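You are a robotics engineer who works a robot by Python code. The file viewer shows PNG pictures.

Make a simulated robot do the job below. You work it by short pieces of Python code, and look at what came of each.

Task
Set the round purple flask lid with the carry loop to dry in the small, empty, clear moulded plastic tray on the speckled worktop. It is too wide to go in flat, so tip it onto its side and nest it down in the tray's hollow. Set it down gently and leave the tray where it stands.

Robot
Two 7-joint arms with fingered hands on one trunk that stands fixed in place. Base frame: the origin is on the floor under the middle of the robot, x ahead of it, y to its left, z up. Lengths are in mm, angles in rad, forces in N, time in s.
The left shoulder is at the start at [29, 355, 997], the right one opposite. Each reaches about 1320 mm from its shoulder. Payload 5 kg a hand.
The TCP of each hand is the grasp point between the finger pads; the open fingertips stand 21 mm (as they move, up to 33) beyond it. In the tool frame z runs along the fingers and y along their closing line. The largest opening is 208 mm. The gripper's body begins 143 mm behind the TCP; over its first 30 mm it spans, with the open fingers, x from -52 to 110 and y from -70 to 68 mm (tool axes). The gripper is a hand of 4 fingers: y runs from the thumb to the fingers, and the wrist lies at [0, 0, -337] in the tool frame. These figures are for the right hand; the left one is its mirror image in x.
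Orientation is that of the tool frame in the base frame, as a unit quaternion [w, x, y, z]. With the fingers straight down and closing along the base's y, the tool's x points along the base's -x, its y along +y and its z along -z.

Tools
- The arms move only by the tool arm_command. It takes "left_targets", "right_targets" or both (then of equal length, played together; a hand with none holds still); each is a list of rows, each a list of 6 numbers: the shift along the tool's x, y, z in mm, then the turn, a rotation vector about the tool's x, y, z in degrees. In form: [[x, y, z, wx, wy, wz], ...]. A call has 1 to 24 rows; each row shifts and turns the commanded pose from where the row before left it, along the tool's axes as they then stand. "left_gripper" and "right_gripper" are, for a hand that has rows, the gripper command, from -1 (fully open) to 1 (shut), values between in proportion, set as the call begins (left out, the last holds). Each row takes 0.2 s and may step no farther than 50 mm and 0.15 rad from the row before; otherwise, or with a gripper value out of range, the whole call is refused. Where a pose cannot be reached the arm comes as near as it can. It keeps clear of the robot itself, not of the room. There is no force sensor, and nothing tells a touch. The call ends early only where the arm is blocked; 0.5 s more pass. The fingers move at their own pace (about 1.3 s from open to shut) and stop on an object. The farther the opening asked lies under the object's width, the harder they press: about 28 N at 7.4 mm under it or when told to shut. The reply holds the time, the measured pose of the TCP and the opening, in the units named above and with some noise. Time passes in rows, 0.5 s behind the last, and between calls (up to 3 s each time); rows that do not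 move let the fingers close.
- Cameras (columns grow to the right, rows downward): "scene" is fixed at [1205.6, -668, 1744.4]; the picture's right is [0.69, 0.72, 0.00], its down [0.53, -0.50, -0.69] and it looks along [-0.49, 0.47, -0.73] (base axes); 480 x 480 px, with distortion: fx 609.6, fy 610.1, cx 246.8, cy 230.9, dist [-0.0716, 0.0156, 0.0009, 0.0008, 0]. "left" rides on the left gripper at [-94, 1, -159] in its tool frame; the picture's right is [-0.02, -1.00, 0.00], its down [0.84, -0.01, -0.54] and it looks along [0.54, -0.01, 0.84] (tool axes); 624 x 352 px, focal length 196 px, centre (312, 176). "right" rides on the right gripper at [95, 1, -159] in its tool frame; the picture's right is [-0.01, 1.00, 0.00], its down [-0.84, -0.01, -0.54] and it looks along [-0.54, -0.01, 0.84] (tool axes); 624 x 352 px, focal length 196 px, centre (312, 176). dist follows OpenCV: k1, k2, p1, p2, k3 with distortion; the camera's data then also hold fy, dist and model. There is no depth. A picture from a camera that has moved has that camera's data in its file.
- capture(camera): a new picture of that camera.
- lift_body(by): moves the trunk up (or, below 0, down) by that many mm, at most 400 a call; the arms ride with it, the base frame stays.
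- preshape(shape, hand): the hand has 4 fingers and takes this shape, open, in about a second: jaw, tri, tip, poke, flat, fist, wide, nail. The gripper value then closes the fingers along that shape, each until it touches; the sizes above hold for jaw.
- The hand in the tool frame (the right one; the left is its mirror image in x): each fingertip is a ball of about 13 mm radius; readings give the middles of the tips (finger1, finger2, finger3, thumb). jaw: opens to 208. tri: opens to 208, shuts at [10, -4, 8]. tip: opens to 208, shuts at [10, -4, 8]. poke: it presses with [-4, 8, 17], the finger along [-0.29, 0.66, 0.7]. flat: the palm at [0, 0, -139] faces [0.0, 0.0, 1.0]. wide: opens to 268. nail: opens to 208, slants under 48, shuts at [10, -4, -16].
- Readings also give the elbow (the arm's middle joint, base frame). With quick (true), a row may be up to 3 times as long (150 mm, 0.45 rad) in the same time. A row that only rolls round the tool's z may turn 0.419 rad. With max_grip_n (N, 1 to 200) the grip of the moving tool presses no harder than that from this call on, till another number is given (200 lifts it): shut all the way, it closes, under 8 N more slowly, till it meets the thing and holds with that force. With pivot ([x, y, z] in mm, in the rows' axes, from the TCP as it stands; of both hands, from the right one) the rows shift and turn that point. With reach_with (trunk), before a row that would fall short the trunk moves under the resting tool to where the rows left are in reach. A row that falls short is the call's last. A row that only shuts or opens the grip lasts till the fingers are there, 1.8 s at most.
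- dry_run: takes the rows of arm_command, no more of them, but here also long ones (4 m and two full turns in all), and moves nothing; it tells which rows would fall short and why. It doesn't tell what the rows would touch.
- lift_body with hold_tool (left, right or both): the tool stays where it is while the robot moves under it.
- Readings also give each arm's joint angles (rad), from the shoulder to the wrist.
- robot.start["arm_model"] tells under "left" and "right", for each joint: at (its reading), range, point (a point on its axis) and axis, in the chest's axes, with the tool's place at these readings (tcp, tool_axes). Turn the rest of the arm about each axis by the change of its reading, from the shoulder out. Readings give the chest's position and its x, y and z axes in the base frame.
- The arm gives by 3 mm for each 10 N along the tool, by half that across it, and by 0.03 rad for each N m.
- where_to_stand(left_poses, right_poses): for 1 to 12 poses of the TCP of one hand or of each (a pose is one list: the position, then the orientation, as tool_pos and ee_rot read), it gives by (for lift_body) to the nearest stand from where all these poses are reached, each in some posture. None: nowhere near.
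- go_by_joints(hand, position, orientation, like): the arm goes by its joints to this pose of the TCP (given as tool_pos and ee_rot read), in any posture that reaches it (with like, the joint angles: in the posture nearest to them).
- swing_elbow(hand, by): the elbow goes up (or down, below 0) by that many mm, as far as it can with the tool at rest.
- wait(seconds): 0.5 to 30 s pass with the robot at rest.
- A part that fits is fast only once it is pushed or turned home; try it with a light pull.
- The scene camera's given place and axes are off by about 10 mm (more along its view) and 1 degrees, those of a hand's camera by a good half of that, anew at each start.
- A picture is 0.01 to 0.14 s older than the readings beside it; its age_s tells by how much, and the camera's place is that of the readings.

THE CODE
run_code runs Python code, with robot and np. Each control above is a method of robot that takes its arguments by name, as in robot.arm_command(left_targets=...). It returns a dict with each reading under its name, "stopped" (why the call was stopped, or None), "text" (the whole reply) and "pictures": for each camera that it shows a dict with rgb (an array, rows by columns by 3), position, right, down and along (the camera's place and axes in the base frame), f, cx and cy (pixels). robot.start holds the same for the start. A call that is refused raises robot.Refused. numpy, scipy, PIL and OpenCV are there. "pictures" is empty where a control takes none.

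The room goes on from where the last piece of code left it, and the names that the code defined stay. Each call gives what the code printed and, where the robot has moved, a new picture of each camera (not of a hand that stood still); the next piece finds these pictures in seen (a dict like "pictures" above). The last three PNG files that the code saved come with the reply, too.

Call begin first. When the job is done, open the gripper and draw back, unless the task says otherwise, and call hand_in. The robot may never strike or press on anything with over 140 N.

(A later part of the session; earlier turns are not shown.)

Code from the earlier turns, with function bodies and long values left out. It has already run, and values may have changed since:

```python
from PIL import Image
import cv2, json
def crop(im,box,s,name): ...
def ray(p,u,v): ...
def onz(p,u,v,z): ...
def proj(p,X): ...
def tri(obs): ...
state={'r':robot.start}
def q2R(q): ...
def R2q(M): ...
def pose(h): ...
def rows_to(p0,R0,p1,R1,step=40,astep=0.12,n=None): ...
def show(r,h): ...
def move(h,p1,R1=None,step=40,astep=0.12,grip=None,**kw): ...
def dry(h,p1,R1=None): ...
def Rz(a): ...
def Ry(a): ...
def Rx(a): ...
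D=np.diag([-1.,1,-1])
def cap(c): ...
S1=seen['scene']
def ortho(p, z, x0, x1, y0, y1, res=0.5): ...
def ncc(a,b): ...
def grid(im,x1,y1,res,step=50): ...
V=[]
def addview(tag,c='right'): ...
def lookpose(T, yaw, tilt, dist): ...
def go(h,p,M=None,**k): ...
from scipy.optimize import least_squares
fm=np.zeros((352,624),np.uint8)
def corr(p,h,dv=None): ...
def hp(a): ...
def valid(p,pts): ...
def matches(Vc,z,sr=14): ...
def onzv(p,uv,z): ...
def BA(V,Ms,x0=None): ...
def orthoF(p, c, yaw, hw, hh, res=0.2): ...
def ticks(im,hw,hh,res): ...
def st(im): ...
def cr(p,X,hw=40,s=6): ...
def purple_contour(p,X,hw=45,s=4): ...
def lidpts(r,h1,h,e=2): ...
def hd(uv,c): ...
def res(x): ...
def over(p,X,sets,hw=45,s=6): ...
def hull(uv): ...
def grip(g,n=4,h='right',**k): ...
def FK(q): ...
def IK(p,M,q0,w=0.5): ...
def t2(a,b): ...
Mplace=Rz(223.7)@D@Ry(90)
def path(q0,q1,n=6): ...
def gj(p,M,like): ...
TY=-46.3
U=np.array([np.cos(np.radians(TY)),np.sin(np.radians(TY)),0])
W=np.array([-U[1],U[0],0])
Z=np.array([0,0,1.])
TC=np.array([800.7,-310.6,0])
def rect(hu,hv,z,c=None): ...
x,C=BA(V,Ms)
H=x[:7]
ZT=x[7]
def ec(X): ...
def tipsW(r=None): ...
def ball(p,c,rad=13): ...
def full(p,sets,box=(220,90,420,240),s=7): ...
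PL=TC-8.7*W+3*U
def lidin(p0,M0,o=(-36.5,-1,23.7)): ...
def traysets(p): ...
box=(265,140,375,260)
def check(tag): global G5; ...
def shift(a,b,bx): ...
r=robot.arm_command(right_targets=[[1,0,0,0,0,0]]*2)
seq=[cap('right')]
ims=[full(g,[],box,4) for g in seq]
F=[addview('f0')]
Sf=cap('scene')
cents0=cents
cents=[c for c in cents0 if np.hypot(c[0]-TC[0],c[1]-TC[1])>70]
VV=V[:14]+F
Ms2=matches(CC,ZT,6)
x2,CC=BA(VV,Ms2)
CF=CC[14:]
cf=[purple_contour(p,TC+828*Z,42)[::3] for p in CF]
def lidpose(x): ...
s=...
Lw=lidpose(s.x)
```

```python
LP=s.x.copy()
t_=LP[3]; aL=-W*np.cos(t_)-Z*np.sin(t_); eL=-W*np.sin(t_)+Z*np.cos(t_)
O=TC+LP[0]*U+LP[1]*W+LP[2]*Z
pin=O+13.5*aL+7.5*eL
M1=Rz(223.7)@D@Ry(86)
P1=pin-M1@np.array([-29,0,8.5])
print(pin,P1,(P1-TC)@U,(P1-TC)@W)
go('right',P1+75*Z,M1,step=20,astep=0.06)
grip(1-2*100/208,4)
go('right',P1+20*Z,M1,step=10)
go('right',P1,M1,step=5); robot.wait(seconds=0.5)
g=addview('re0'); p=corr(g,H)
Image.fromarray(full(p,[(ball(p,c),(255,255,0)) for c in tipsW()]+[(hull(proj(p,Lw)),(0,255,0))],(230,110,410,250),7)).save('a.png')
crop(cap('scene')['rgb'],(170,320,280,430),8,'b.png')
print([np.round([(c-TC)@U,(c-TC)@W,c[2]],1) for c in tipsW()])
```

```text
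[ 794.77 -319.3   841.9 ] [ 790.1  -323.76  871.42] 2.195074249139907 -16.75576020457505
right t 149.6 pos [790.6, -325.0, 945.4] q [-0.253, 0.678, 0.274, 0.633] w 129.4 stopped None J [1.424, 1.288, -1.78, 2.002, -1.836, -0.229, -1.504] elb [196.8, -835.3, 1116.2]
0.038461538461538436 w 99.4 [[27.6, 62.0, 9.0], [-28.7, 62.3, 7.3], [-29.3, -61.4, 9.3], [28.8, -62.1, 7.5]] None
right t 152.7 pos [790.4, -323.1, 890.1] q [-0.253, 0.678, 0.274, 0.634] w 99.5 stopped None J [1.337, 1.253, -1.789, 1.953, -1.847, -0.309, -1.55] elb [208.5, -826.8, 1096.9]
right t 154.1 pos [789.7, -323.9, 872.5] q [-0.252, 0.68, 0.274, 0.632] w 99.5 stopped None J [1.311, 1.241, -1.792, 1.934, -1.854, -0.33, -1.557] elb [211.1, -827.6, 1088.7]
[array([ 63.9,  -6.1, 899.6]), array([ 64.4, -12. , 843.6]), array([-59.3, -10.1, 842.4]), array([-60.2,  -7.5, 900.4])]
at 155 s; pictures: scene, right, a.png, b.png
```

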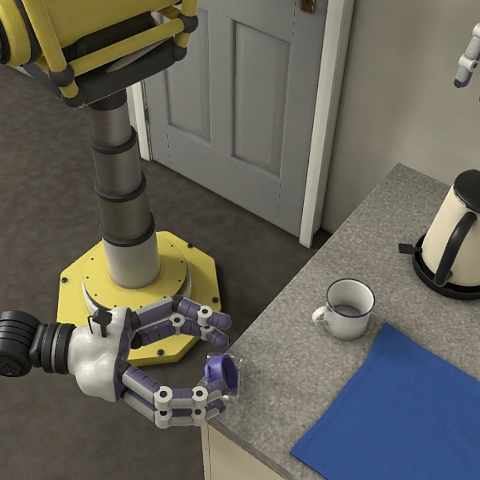

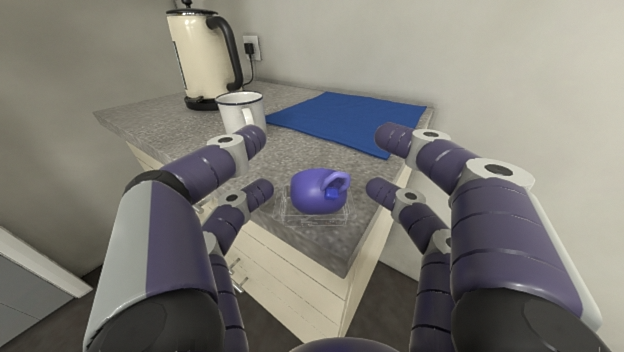

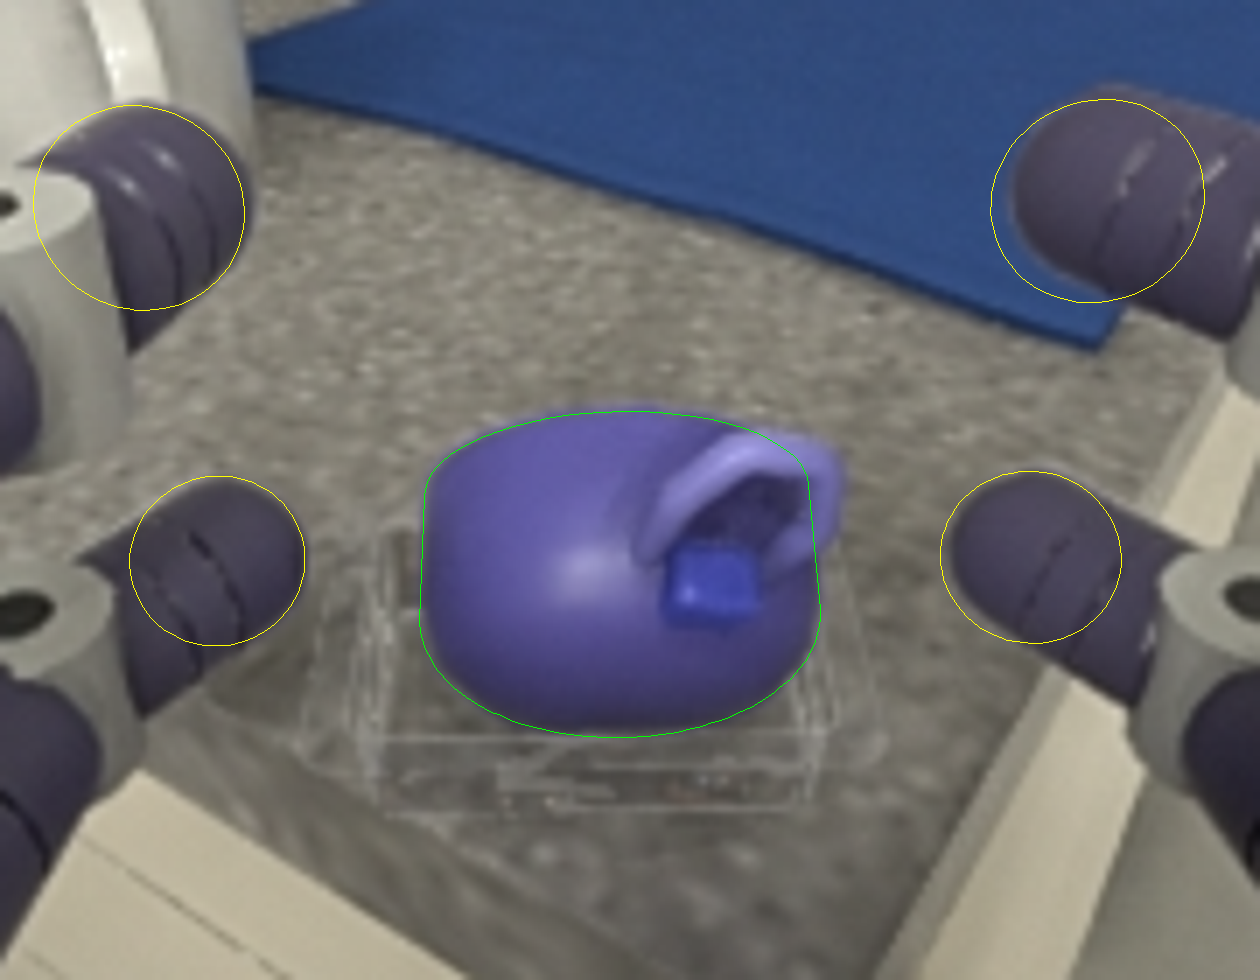

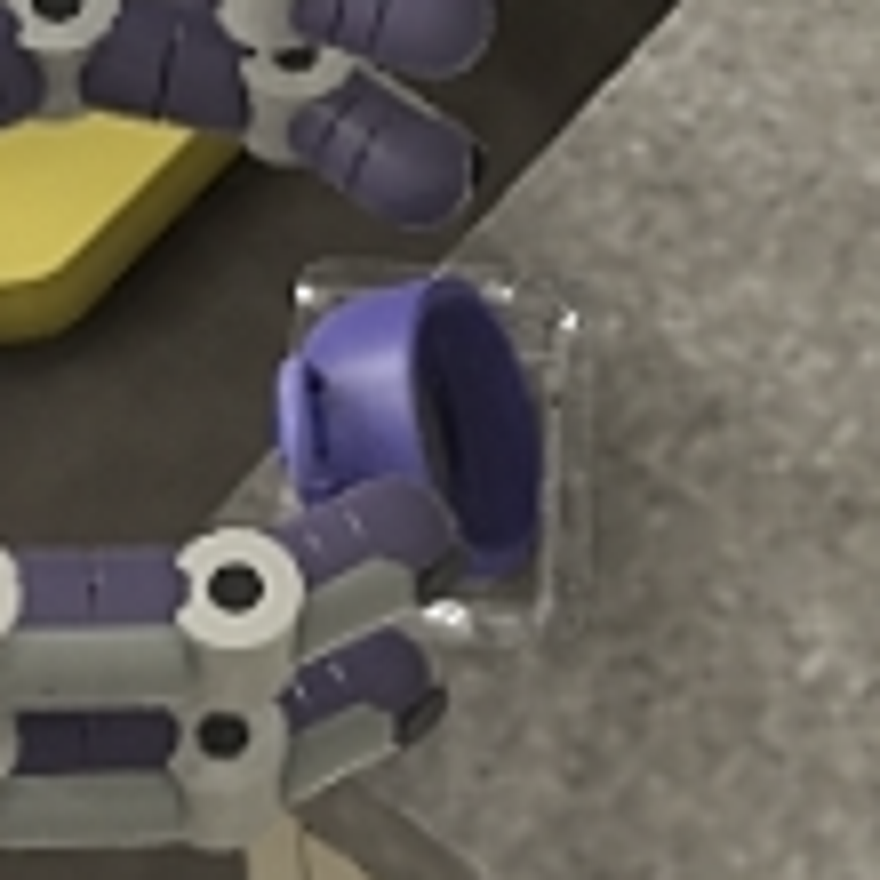

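```python
r=robot.arm_command(right_targets=[[-0.7,-1.2,0.7,0,0,0],[0]*6]); state['r']=r; show(r,'right')
grip(1-2*70/208,3,max_grip_n=10)
ga=cap('right')
grip(1-2*52/208,6,max_grip_n=10)
gb=addview('re1'); sb=cap('scene'); p1r,M1r=pose('right')
go('right',p1r+6*Z,M1r,step=2); gc=cap('right'); sc=cap('scene')
Image.fromarray(np.hstack([full(g,[],box,5) for g in (ga,gb,gc)])).save('a.png')
Image.fromarray(np.hstack([full(g,[],(185,335,265,415),8) for g in (sb,sc)])).save('b.png')
```

```text
right t 155.3 pos [790.4, -322.8, 871.7] q [-0.253, 0.679, 0.275, 0.632] w 99.5 stopped None J [1.306, 1.239, -1.789, 1.936, -1.845, -0.33, -1.567] elb [210.1, -827.4, 1088.0]
0.32692307692307687 w 69.0 [[28.7, 46.9, 8.4], [-28.7, 47.3, 7.9], [-28.1, -47.1, 8.9], [28.4, -47.9, 8.5]] None
0.5 w 52.8 [[28.5, 38.9, 8.2], [-29.2, 40.8, 9.1], [-28.9, -41.1, 8.9], [29.1, -38.7, 8.2]] None
right t 161.5 pos [790.6, -324.3, 877.3] q [-0.252, 0.68, 0.274, 0.632] w 52.2 stopped None J [1.312, 1.244, -1.782, 1.943, -1.843, -0.318, -1.564] elb [210.6, -824.2, 1090.1]
at 161 s; pictures: scene, right, a.png, b.png
```

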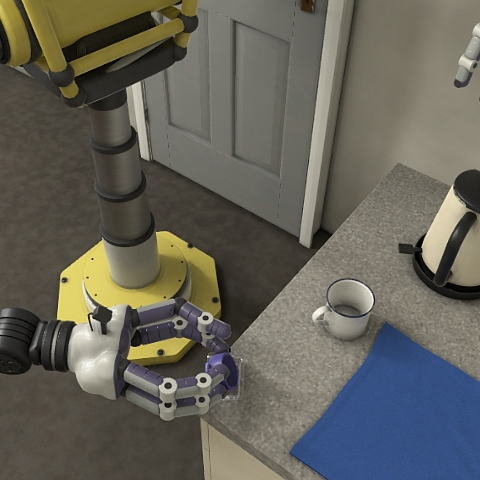

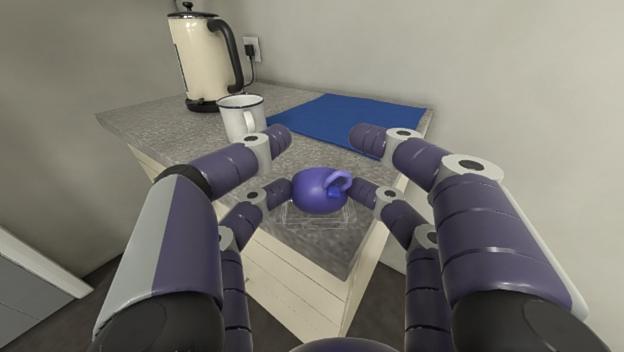

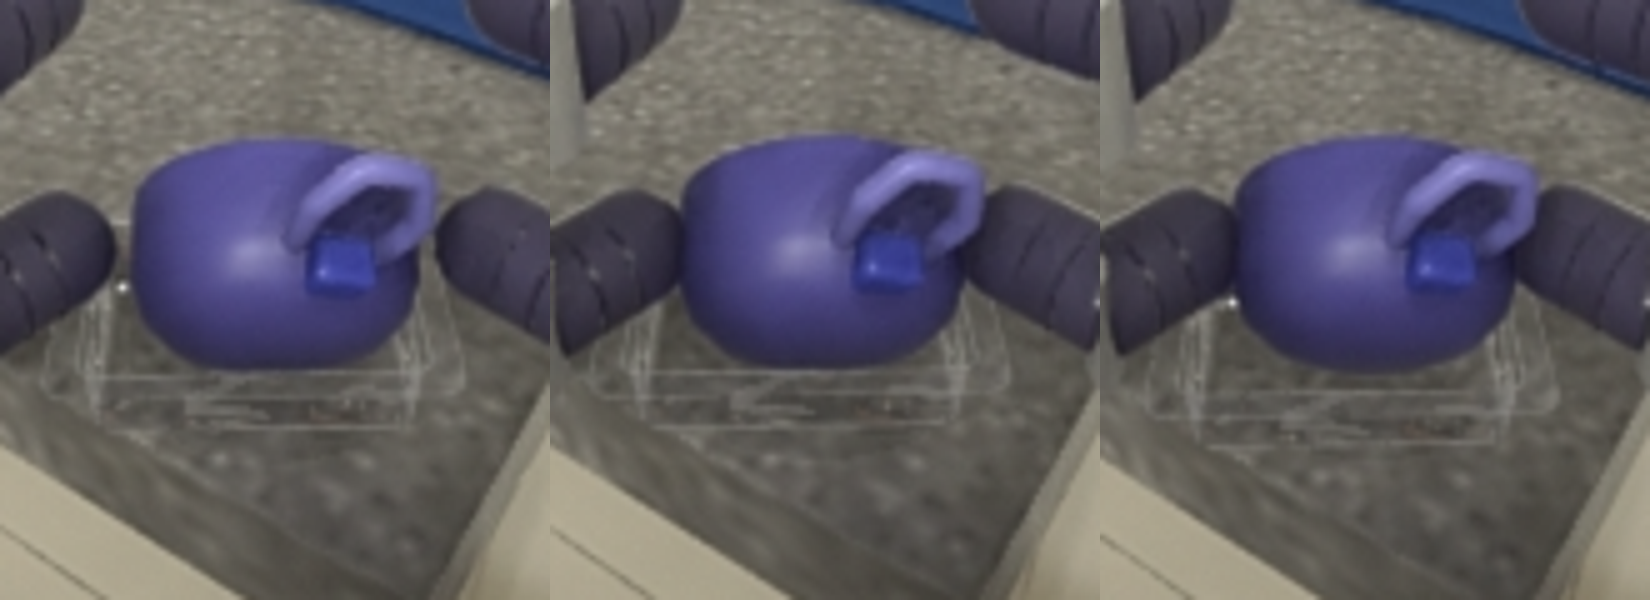

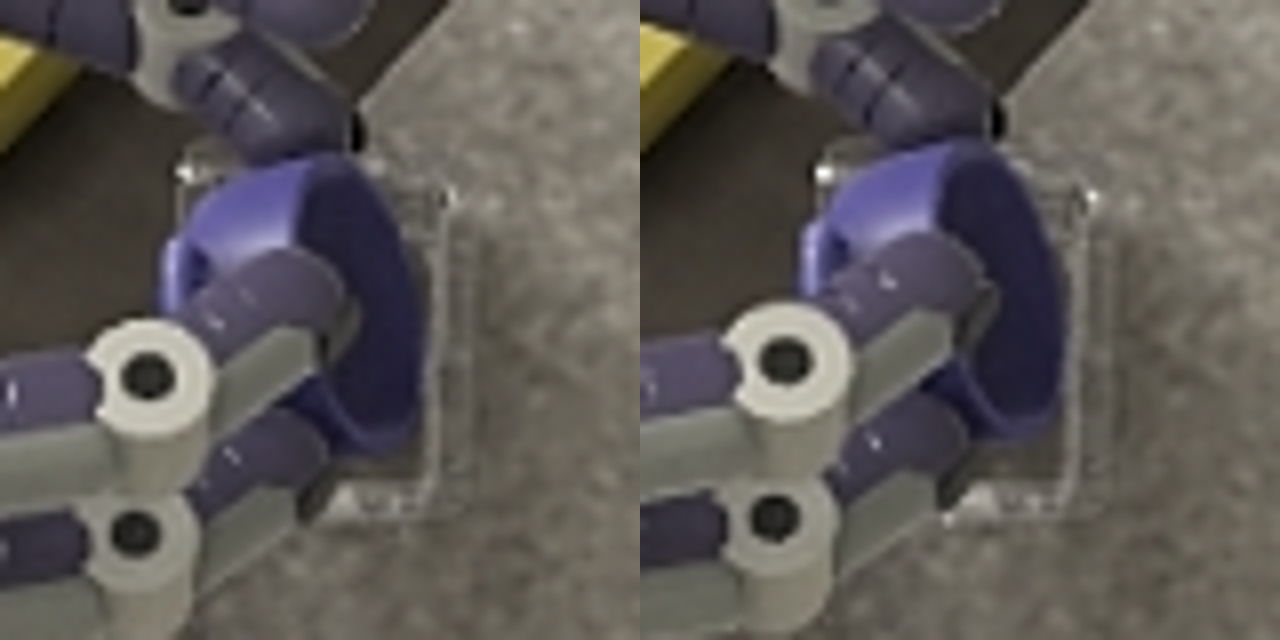

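```python
Ot=M1r.T@(O-p1r); at_=M1r.T@aL; print(Ot,at_)
go('right',p1r+40*Z,M1r,step=9)
M2=Rz(223.7)@D@Ry(86-28.5)
Otar=TC+1.0*U+10.5*W+834*Z
P2=Otar-M2@Ot; print(P2,M2@at_)
go('right',P2+30*Z,M2,step=6,astep=0.04)
def lidheld():
    p0,M0=pose('right'); a=M0@at_; b=np.cross(a,Z);b/=np.linalg.norm(b);c=np.cross(a,b)
    print('O',np.round([(p0+M0@Ot-TC)@U,(p0+M0@Ot-TC)@W,(p0+M0@Ot)[2]],1),'tilt',np.degrees(np.arcsin(-a[2])).round(1),'tips',[np.round([(c_-TC)@U,(c_-TC)@W,c_[2]],1) for c_ in tipsW()[1:3]])
    return p0+M0@Ot+lidpts(31.0,21.1,37.2,2)@np.array([b,c,a])
TC2=TC-2*U-1*W
def traysets(p): return [(proj(p,rect(38,26,ZT+21,TC2)),(255,255,0)),(proj(p,rect(45,33,ZT+21,TC2)),(255,0,0))]
def check(tag):
    global G5,S5
    G5=addview(tag); S5=cap('scene'); p=corr(G5,H); Lh=lidheld()
    Image.fromarray(np.hstack([full(p,[],box,7),full(p,traysets(p)+[(hull(proj(p,Lh)),(0,255,0))],box,7)])).save('a.png')
    crop(S5['rgb'],(180,325,270,415),9,'b.png'); print('in-hand shift',shift(gc,G5,(322,170,346,198)))
check('re2')
```

```text
[-28.85   0.38  23.37] [-0.52 -0.   -0.85]
right t 162.8 pos [788.6, -321.5, 910.4] q [-0.255, 0.681, 0.271, 0.63] w 52.6 stopped None J [1.365, 1.265, -1.78, 1.979, -1.81, -0.271, -1.557] elb [201.1, -831.4, 1105.2]
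[ 805.68 -306.7   870.89] [-0.72 -0.69  0.02]
right t 165.9 pos [806.1, -307.9, 902.7] q [-0.178, 0.813, 0.326, 0.448] w 52.5 stopped None J [1.429, 1.185, -1.524, 1.979, -1.716, 0.506, -1.503] elb [248.2, -816.9, 1111.6]
O [  2.3  10.1 865.8] tilt -0.9 tips [array([ 41.8,  -4. , 873.9]), array([-38.8,  -2.9, 873.9])]
in-hand shift (-0.375, 1.125, 0.9)
at 166 s; pictures: scene, right, a.png, b.png
```

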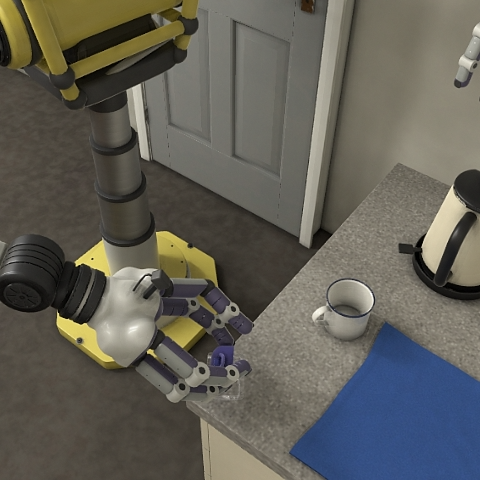

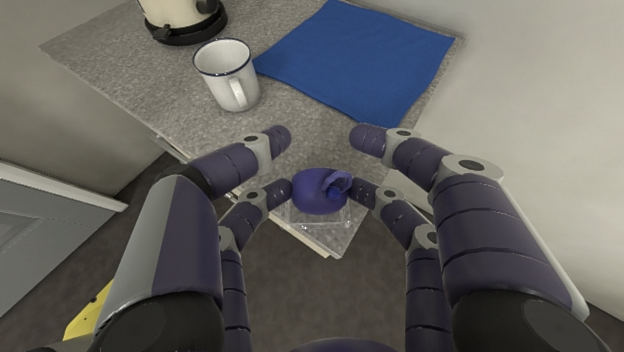

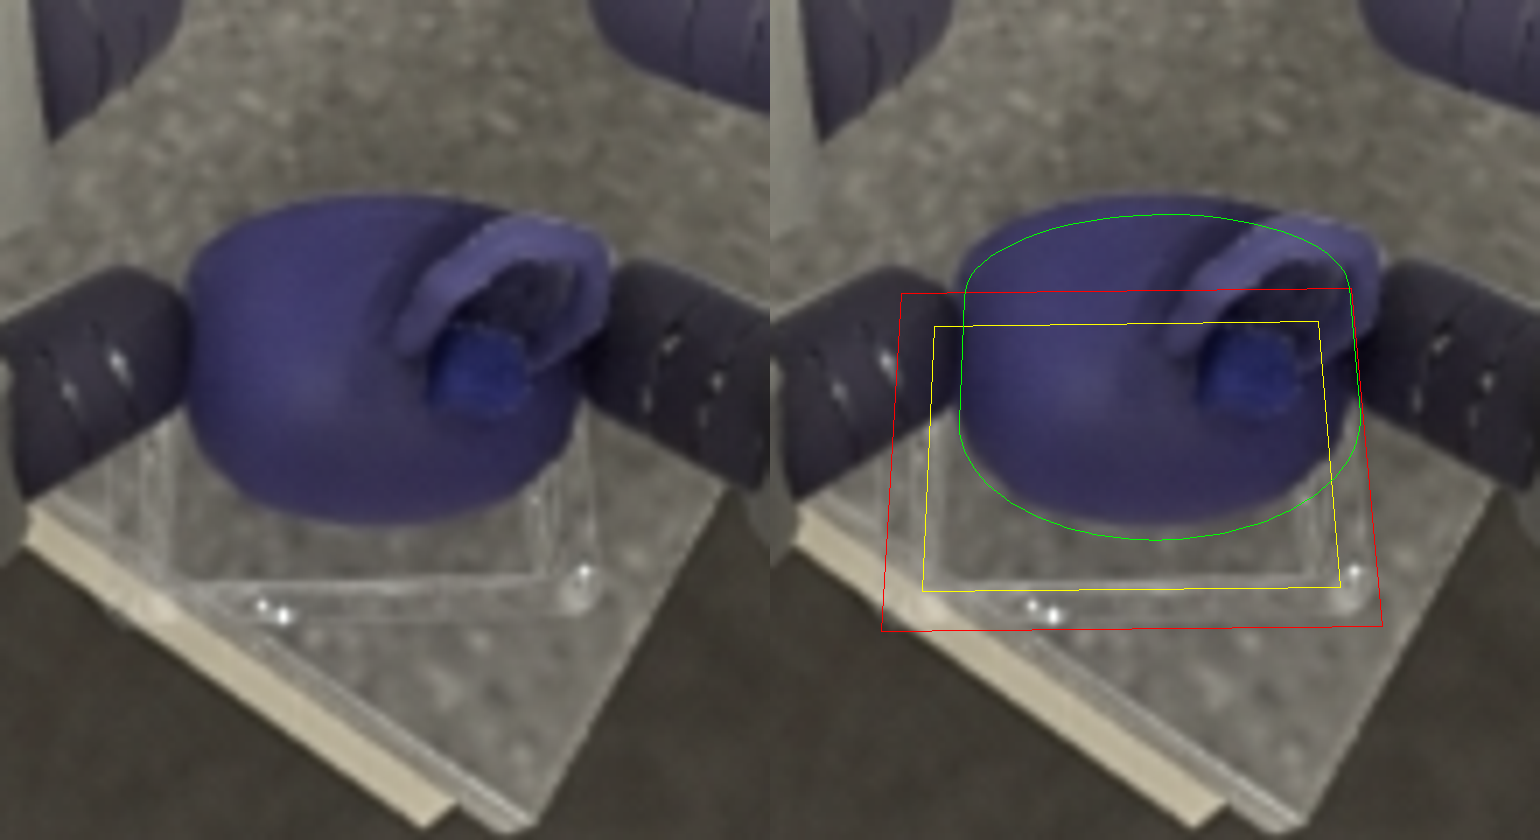

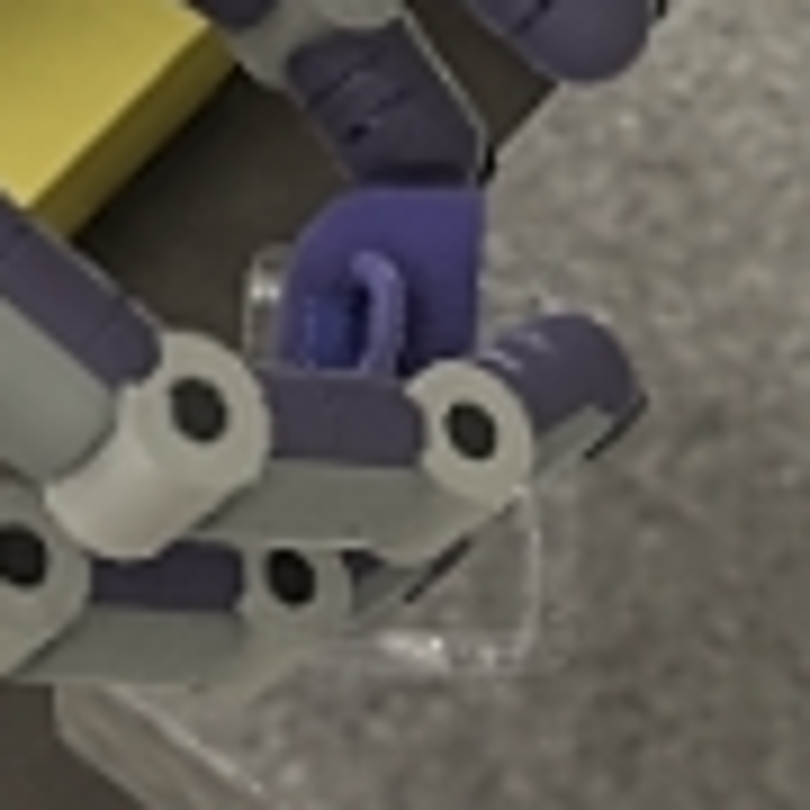

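```python
def rel(d,n):
    p0,M0=pose('right'); v=M0.T@np.array(d,float)/n
    r=robot.arm_command(right_targets=[[*map(float,v),0,0,0]]*n); state['r']=r; show(r,'right')
    if r['stopped']: raise Exception(r['text'])
rel(-1.2*U-25.5*Z,9)
check('re3')
```

```text
right t 168.1 pos [806.9, -307.5, 878.0] q [-0.178, 0.812, 0.326, 0.451] w 52.7 stopped None J [1.393, 1.18, -1.532, 1.972, -1.754, 0.469, -1.494] elb [244.4, -812.4, 1101.2]
O [  2.6  11.1 841.1] tilt -0.6 tips [array([ 42.4,  -1.3, 848.1]), array([-38.2,  -0.8, 848.1])]
in-hand shift (0.0, 1.0, 0.91)
at 168 s; pictures: scene, right, a.png, b.png
```

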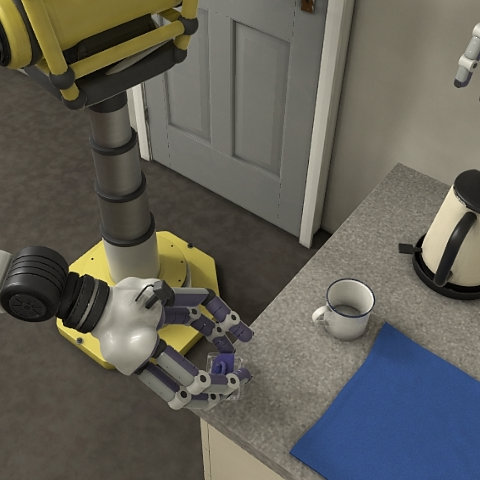

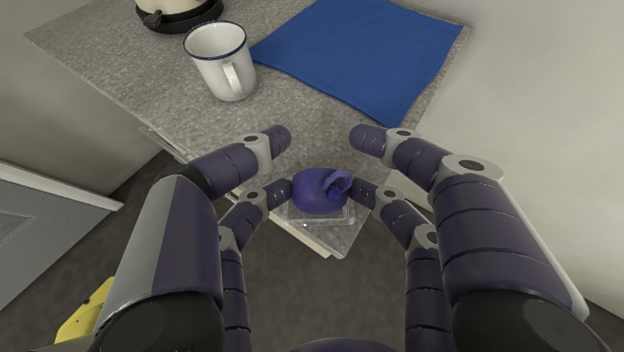

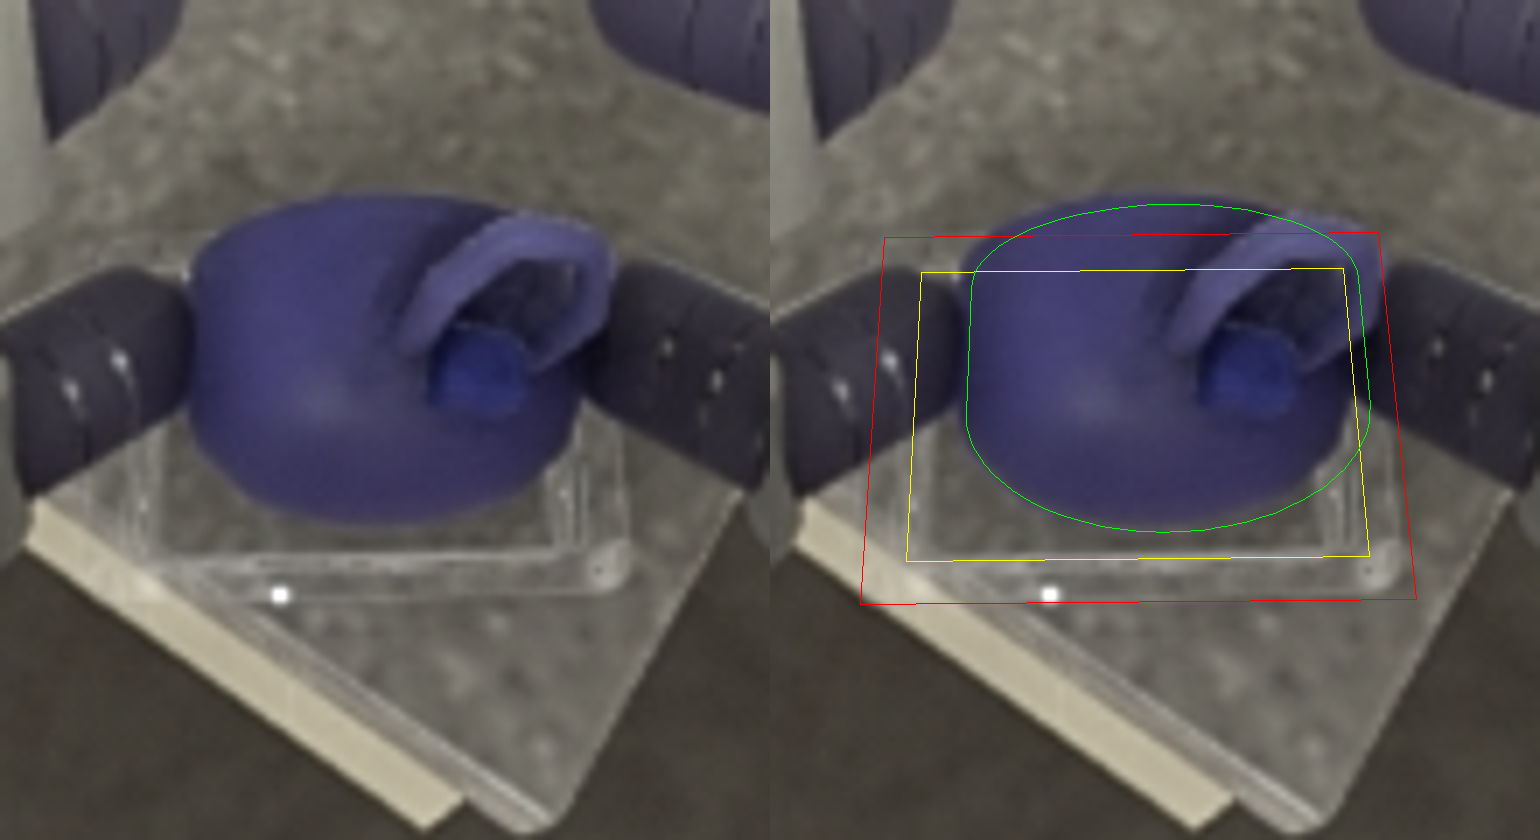

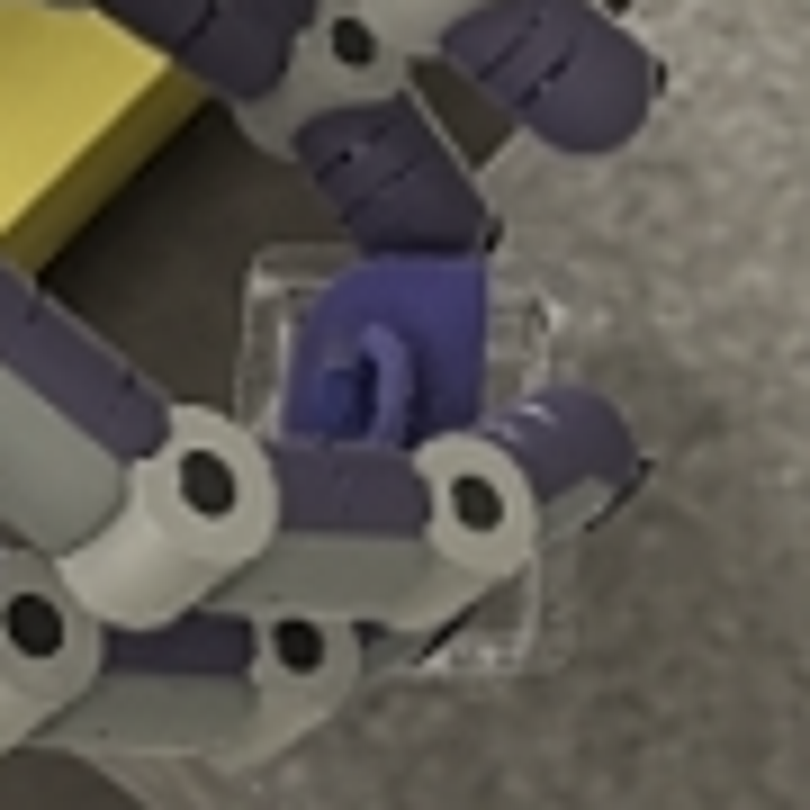

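```python
ref=G5; sref=S5
def gapinfo(g):
    col=g['rgb'][205:228,312:328].astype(float).mean(1)
    return (col[:,1]).round().astype(int)
print(gapinfo(ref))
rel(-1.0*W-3.5*Z,4)
for i in range(3):
    g=cap('right'); sh=shift(ref,g,(322,170,346,198)); print('lid',sh,'rim',shift(ref,g,(336,217,360,230)),'corner',shift(ref,g,(325,245,352,262)),g['position']); print(gapinfo(g))
    if sh[1]<-0.3 or i==2: break
    rel(-1.5*Z,2)
check('re4')
```

```text
[ 55  54  53  53  53  53  54  57  60  68  82  81  78  93 141 138 126 103
  99 103 113 100 101]
right t 169.2 pos [806.4, -306.9, 872.6] q [-0.178, 0.812, 0.326, 0.451] w 52.7 stopped None J [1.388, 1.18, -1.534, 1.972, -1.759, 0.464, -1.494] elb [245.5, -812.0, 1102.7]
lid (0.0, 0.0, 0.99) rim (0.5, -1.25, 0.97) corner (0.5, -0.875, 0.99) [ 747.7 -365.8 1037.5]
[ 50  50  49  49  49  50  52  54  57  63  71  70  92 134 128 110  92  90
  94  95  88  93  94]
right t 169.8 pos [806.4, -306.9, 872.1] q [-0.178, 0.812, 0.326, 0.451] w 52.6 stopped None J [1.386, 1.18, -1.534, 1.972, -1.759, 0.464, -1.494] elb [245.5, -812.0, 1102.7]
lid (0.0, 0.0, 0.99) rim (0.5, -1.25, 0.97) corner (0.5, -0.875, 0.99) [ 747.6 -365.8 1037. ]
[ 51  50  49  49  50  50  53  54  58  64  72  72  98 136 128 108  93  91
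  96  92  89  94  94]
right t 170.3 pos [804.9, -306.7, 872.2] q [-0.179, 0.811, 0.327, 0.45] w 52.3 stopped None J [1.384, 1.18, -1.534, 1.972, -1.761, 0.463, -1.494] elb [246.4, -814.5, 1102.6]
lid (0.125, 0.625, 0.96) rim (0.625, -1.5, 0.97) corner (0.625, -1.0, 0.99) [ 747.4 -365.6 1035.4]
[ 52  52  51  50  50  52  53  56  59  66  72  75 115 136 128 101  92  93
 103  88  89  95  95]
O [  0.6  10.2 835.3] tilt -0.6 tips [array([ 40. ,  -2.4, 842.8]), array([-39.5,  -2.8, 843. ])]
in-hand shift (0.125, 1.625, 0.92)
at 170 s; pictures: scene, right, a.png, b.png
```

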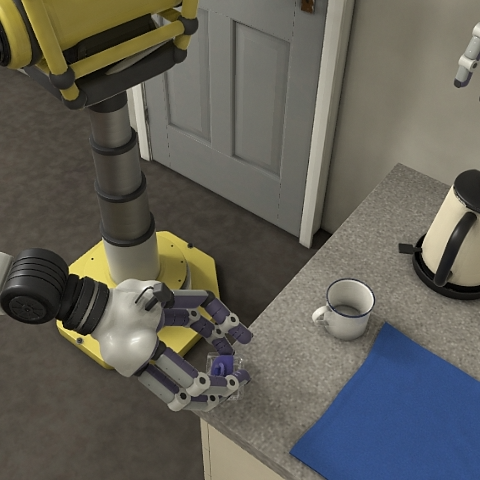

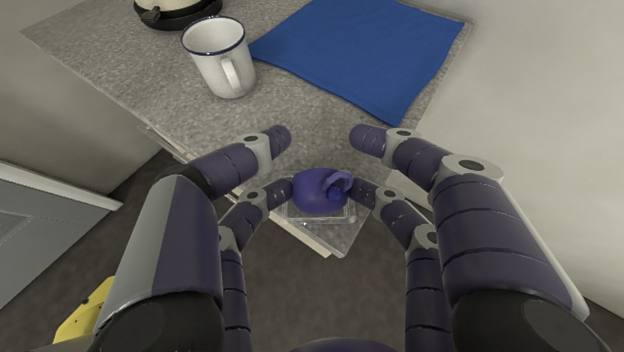

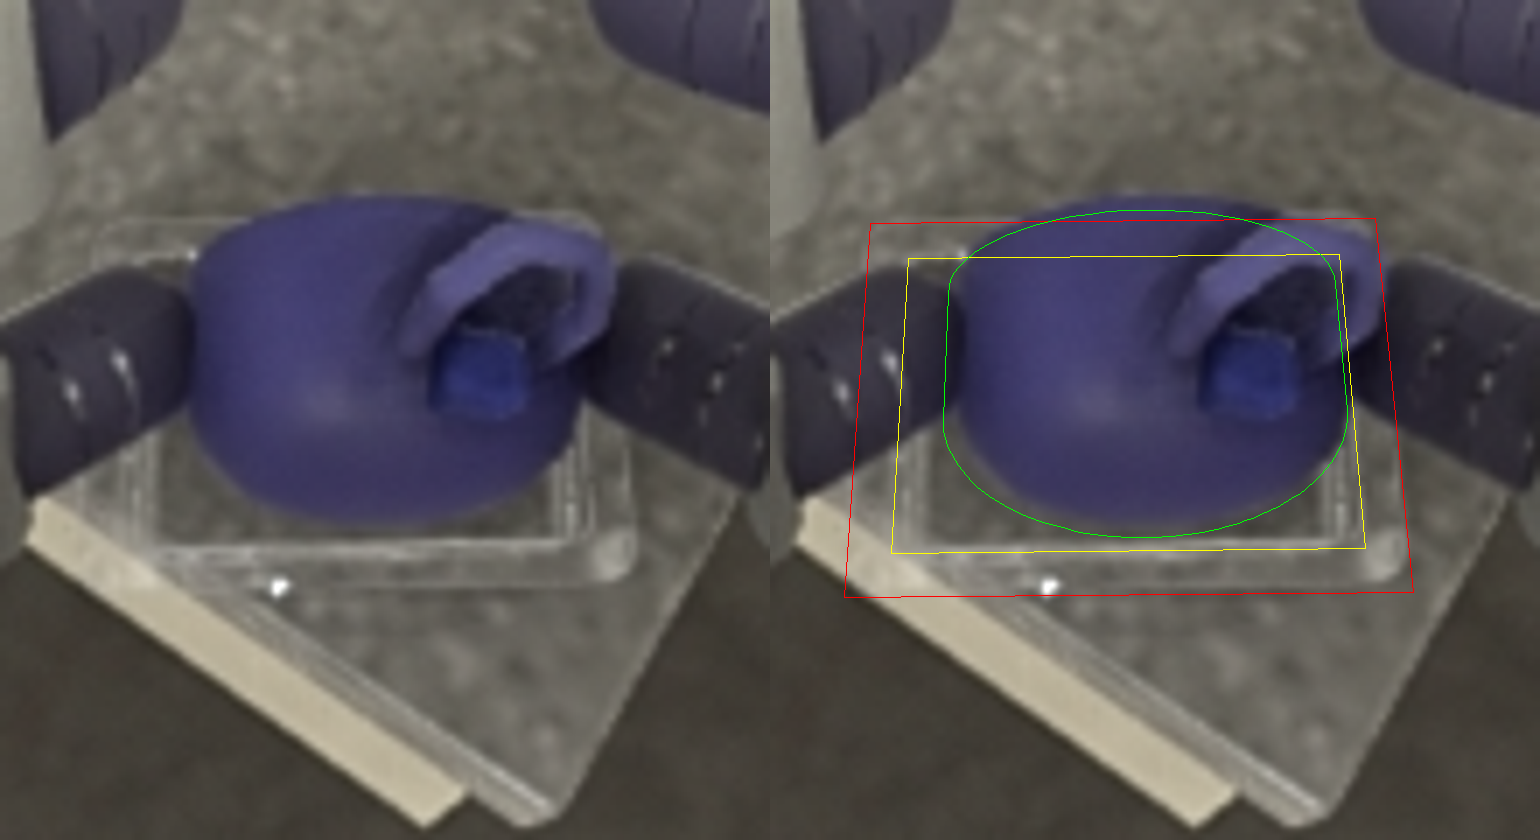

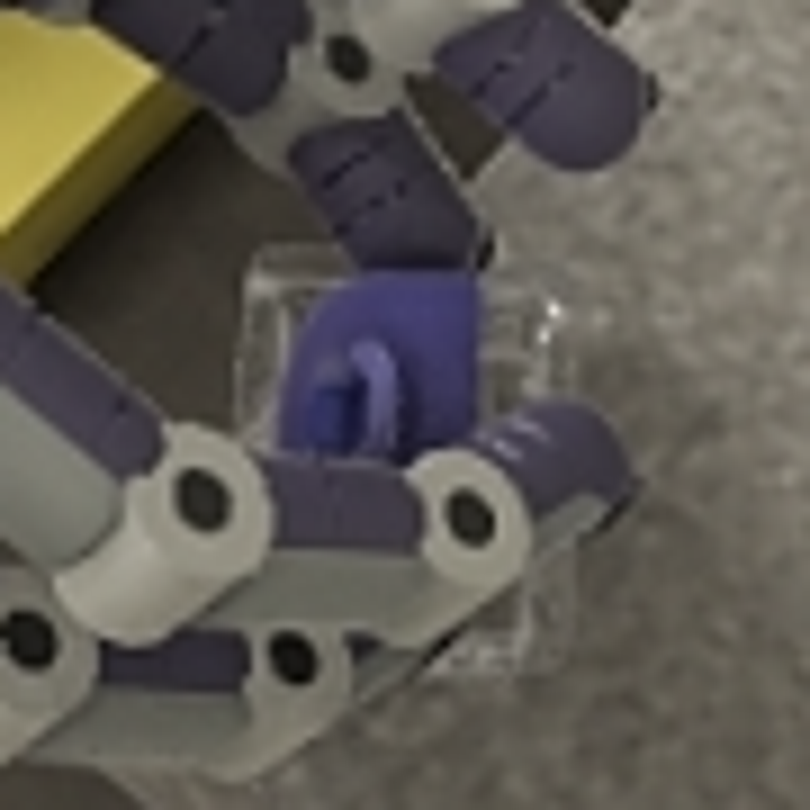

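```python
ref2=G5; sref2=S5
def rep():
    g=cap('right'); print('lid',shift(ref2,g,(322,170,346,198)),'rim',shift(ref2,g,(336,216,360,229)),'corner',shift(ref2,g,(325,245,352,262))); print(gapinfo(g))
rel(3.5*Z,3); rep()
rel(-1.6*W,2); rep()
rel(-3.5*Z,4); rep()
check('re5')
```

```text
right t 171.3 pos [805.3, -307.3, 874.6] q [-0.179, 0.812, 0.327, 0.449] w 52.5 stopped None J [1.386, 1.18, -1.532, 1.974, -1.759, 0.466, -1.494] elb [244.1, -812.3, 1101.8]
lid (0.0, -0.375, 0.97) rim (-0.125, 0.375, 0.97) corner (0.0, -0.125, 1.0)
[ 50  49  49  48  49  50  51  53  56  62  72  71  87 133 127 113  93  90
  92  98  89  93  93]
right t 172.2 pos [804.7, -308.1, 874.7] q [-0.177, 0.813, 0.326, 0.449] w 52.5 stopped None J [1.386, 1.183, -1.531, 1.976, -1.756, 0.466, -1.496] elb [246.2, -813.5, 1101.5]
lid (0.0, -0.375, 0.97) rim (-0.25, 0.25, 0.95) corner (0.25, -1.125, 0.97)
[ 51  50  49  49  49  50  52  54  56  63  73  74  93 136 130 112  94  92
  96  99  92  94  92]
right t 173.1 pos [803.8, -307.7, 872.0] q [-0.179, 0.812, 0.327, 0.449] w 52.5 stopped None J [1.382, 1.183, -1.532, 1.974, -1.759, 0.464, -1.496] elb [241.9, -812.9, 1099.8]
lid (0.0, 0.0, 0.99) rim (0.0, 0.125, 0.95) corner (0.375, -1.0, 0.98)
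[ 52  51  51  51  50  52  53  55  58  64  73  76 110 138 127 105  93  92
 101  94  92  94  91]
O [  0.5   8.7 835.1] tilt -0.8 tips [array([ 39.9,  -4. , 842.6]), array([-39.6,  -4.4, 842.9])]
in-hand shift (0.125, 1.625, 0.92)
at 173 s; pictures: scene, a.png, b.png
```

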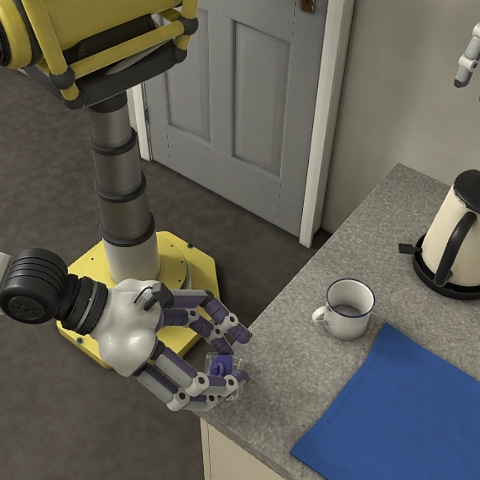

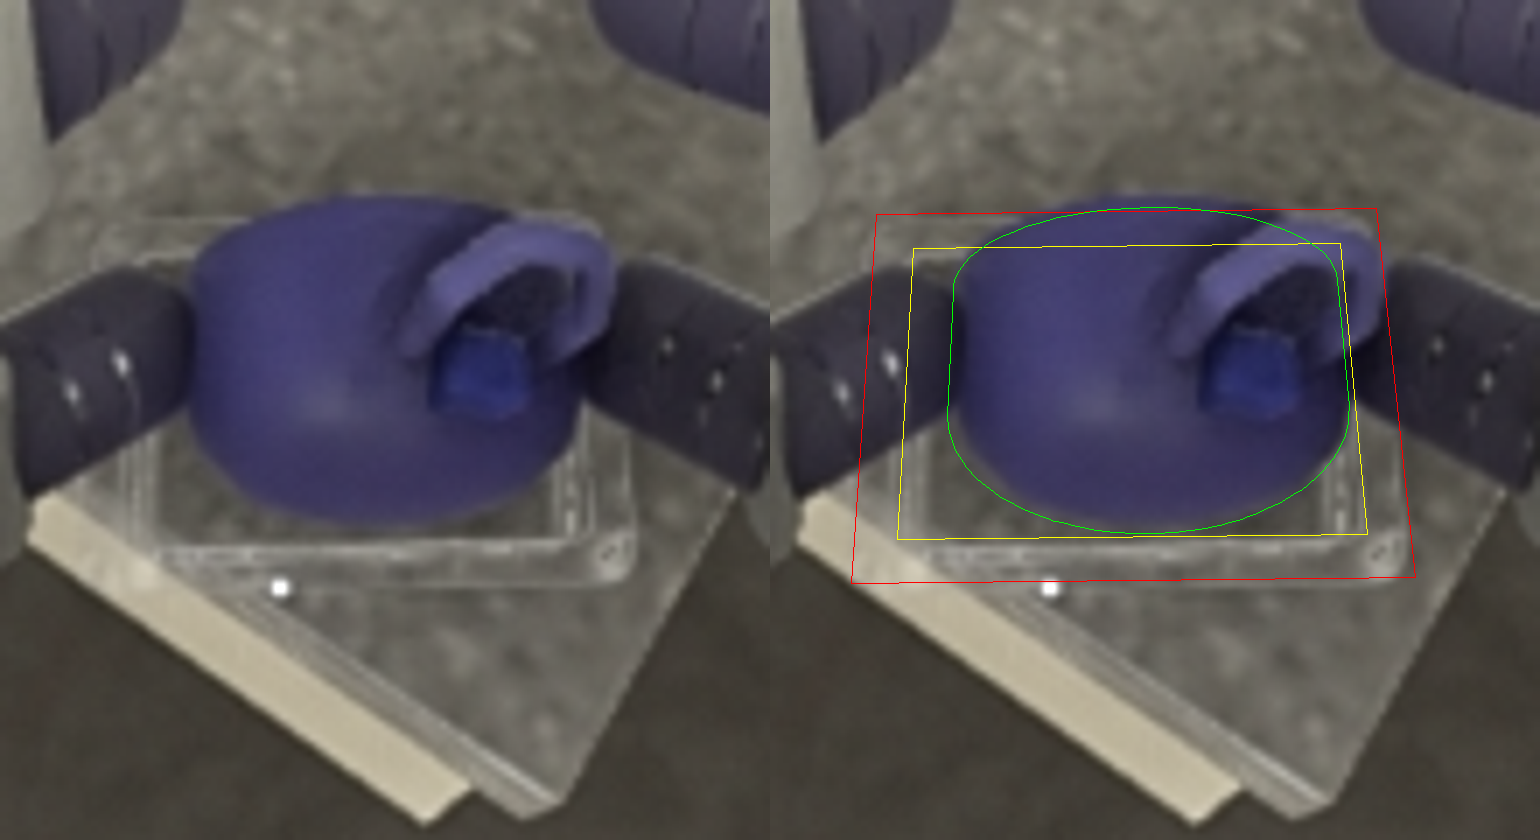

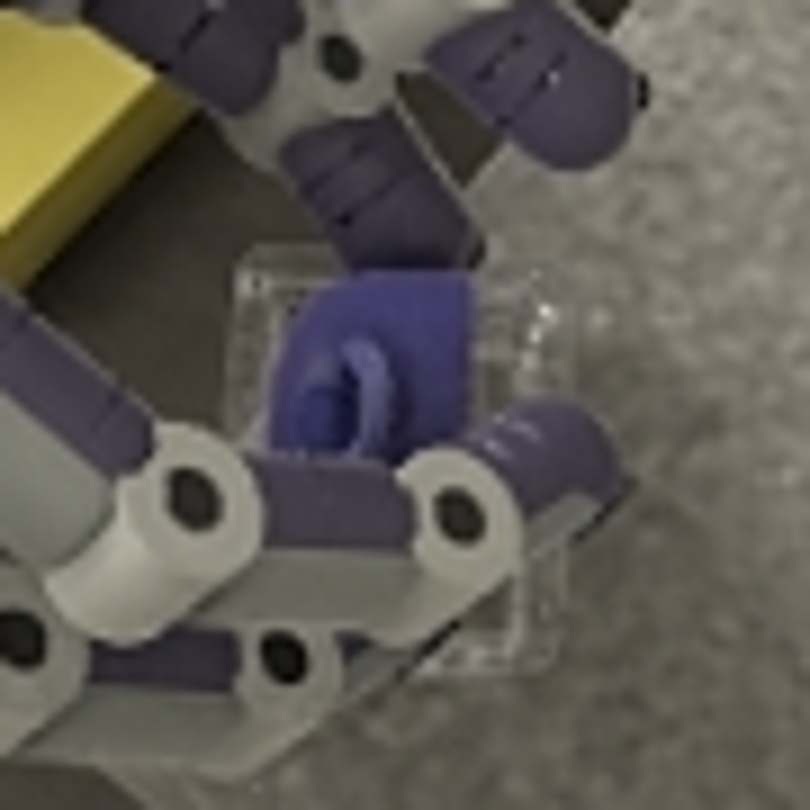

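```python
rel(2.6*W+2.0*U,4); rep()
sA=cap('scene')
rel(7*Z,4); rep()
rel(-1.5*W,2); rep()
rel(-4*Z,4); rep()
rel(-3*Z,4); rep()
check('re6')
Image.fromarray(np.hstack([full(g,[],(195,340,255,410),8) for g in (S1,sA,S5)])).save('c.png')
```

```text
right t 174.2 pos [808.5, -306.8, 872.4] q [-0.178, 0.812, 0.326, 0.449] w 52.5 stopped None J [1.382, 1.178, -1.531, 1.965, -1.751, 0.466, -1.503] elb [247.4, -814.8, 1101.1]
lid (-0.125, 0.375, 0.99) rim (-0.25, 0.125, 0.97) corner (-0.875, 0.625, 0.99)
[ 52  51  50  50  51  51  53  56  59  65  72  73 106 138 129 108  95  94
  99  91  89  94  95]
right t 175.4 pos [807.0, -306.0, 877.1] q [-0.179, 0.812, 0.327, 0.449] w 52.5 stopped None J [1.388, 1.178, -1.525, 1.969, -1.752, 0.473, -1.497] elb [245.8, -812.5, 1103.0]
lid (-0.125, 0.0, 0.99) rim (-0.875, 1.5, 0.97) corner (-1.25, 1.125, 0.97)
[ 52  52  51  51  51  51  53  55  59  65  72  76  73  91 138 132 114  98
  96  98 104  95  96]
right t 176.1 pos [807.1, -309.1, 877.2] q [-0.179, 0.812, 0.327, 0.449] w 52.2 stopped None J [1.386, 1.18, -1.525, 1.97, -1.749, 0.471, -1.501] elb [246.4, -812.0, 1103.1]
lid (-0.125, 0.0, 0.98) rim (-1.5, 0.625, 0.97) corner (-1.375, 0.625, 0.98)
[ 50  49  49  49  49  49  51  53  56  62  69  72  86 132 124 116  97  92
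  94  97  89  92  95]
right t 177.2 pos [807.2, -308.7, 874.4] q [-0.178, 0.812, 0.326, 0.45] w 52.5 stopped None J [1.382, 1.18, -1.525, 1.969, -1.752, 0.468, -1.503] elb [247.5, -814.6, 1103.5]
lid (-0.125, 0.0, 0.98) rim (-0.875, 1.0, 0.98) corner (-1.125, 0.375, 0.99)
[ 59  58  57  57  57  58  60  62  66  72  77  81  90 146 153 140 109 104
 107 120 101 106 108]
right t 178.3 pos [806.2, -308.4, 873.6] q [-0.179, 0.812, 0.326, 0.45] w 52.2 stopped None J [1.379, 1.18, -1.525, 1.967, -1.751, 0.464, -1.506] elb [245.4, -811.4, 1099.2]
lid (0.0, 0.25, 0.98) rim (-0.875, 0.125, 0.97) corner (-1.125, 0.25, 0.98)
[ 54  54  52  52  52  53  55  58  61  68  75  78 116 141 133 109  97  98
 106  93  92  98  99]
O [  2.7  10.  836.7] tilt -0.7 tips [array([ 41.3,  -3.6, 844.6]), array([-37.4,  -3. , 844.5])]
in-hand shift (0.0, 2.0, 0.92)
at 178 s; pictures: scene, a.png, b.png, c.png
```

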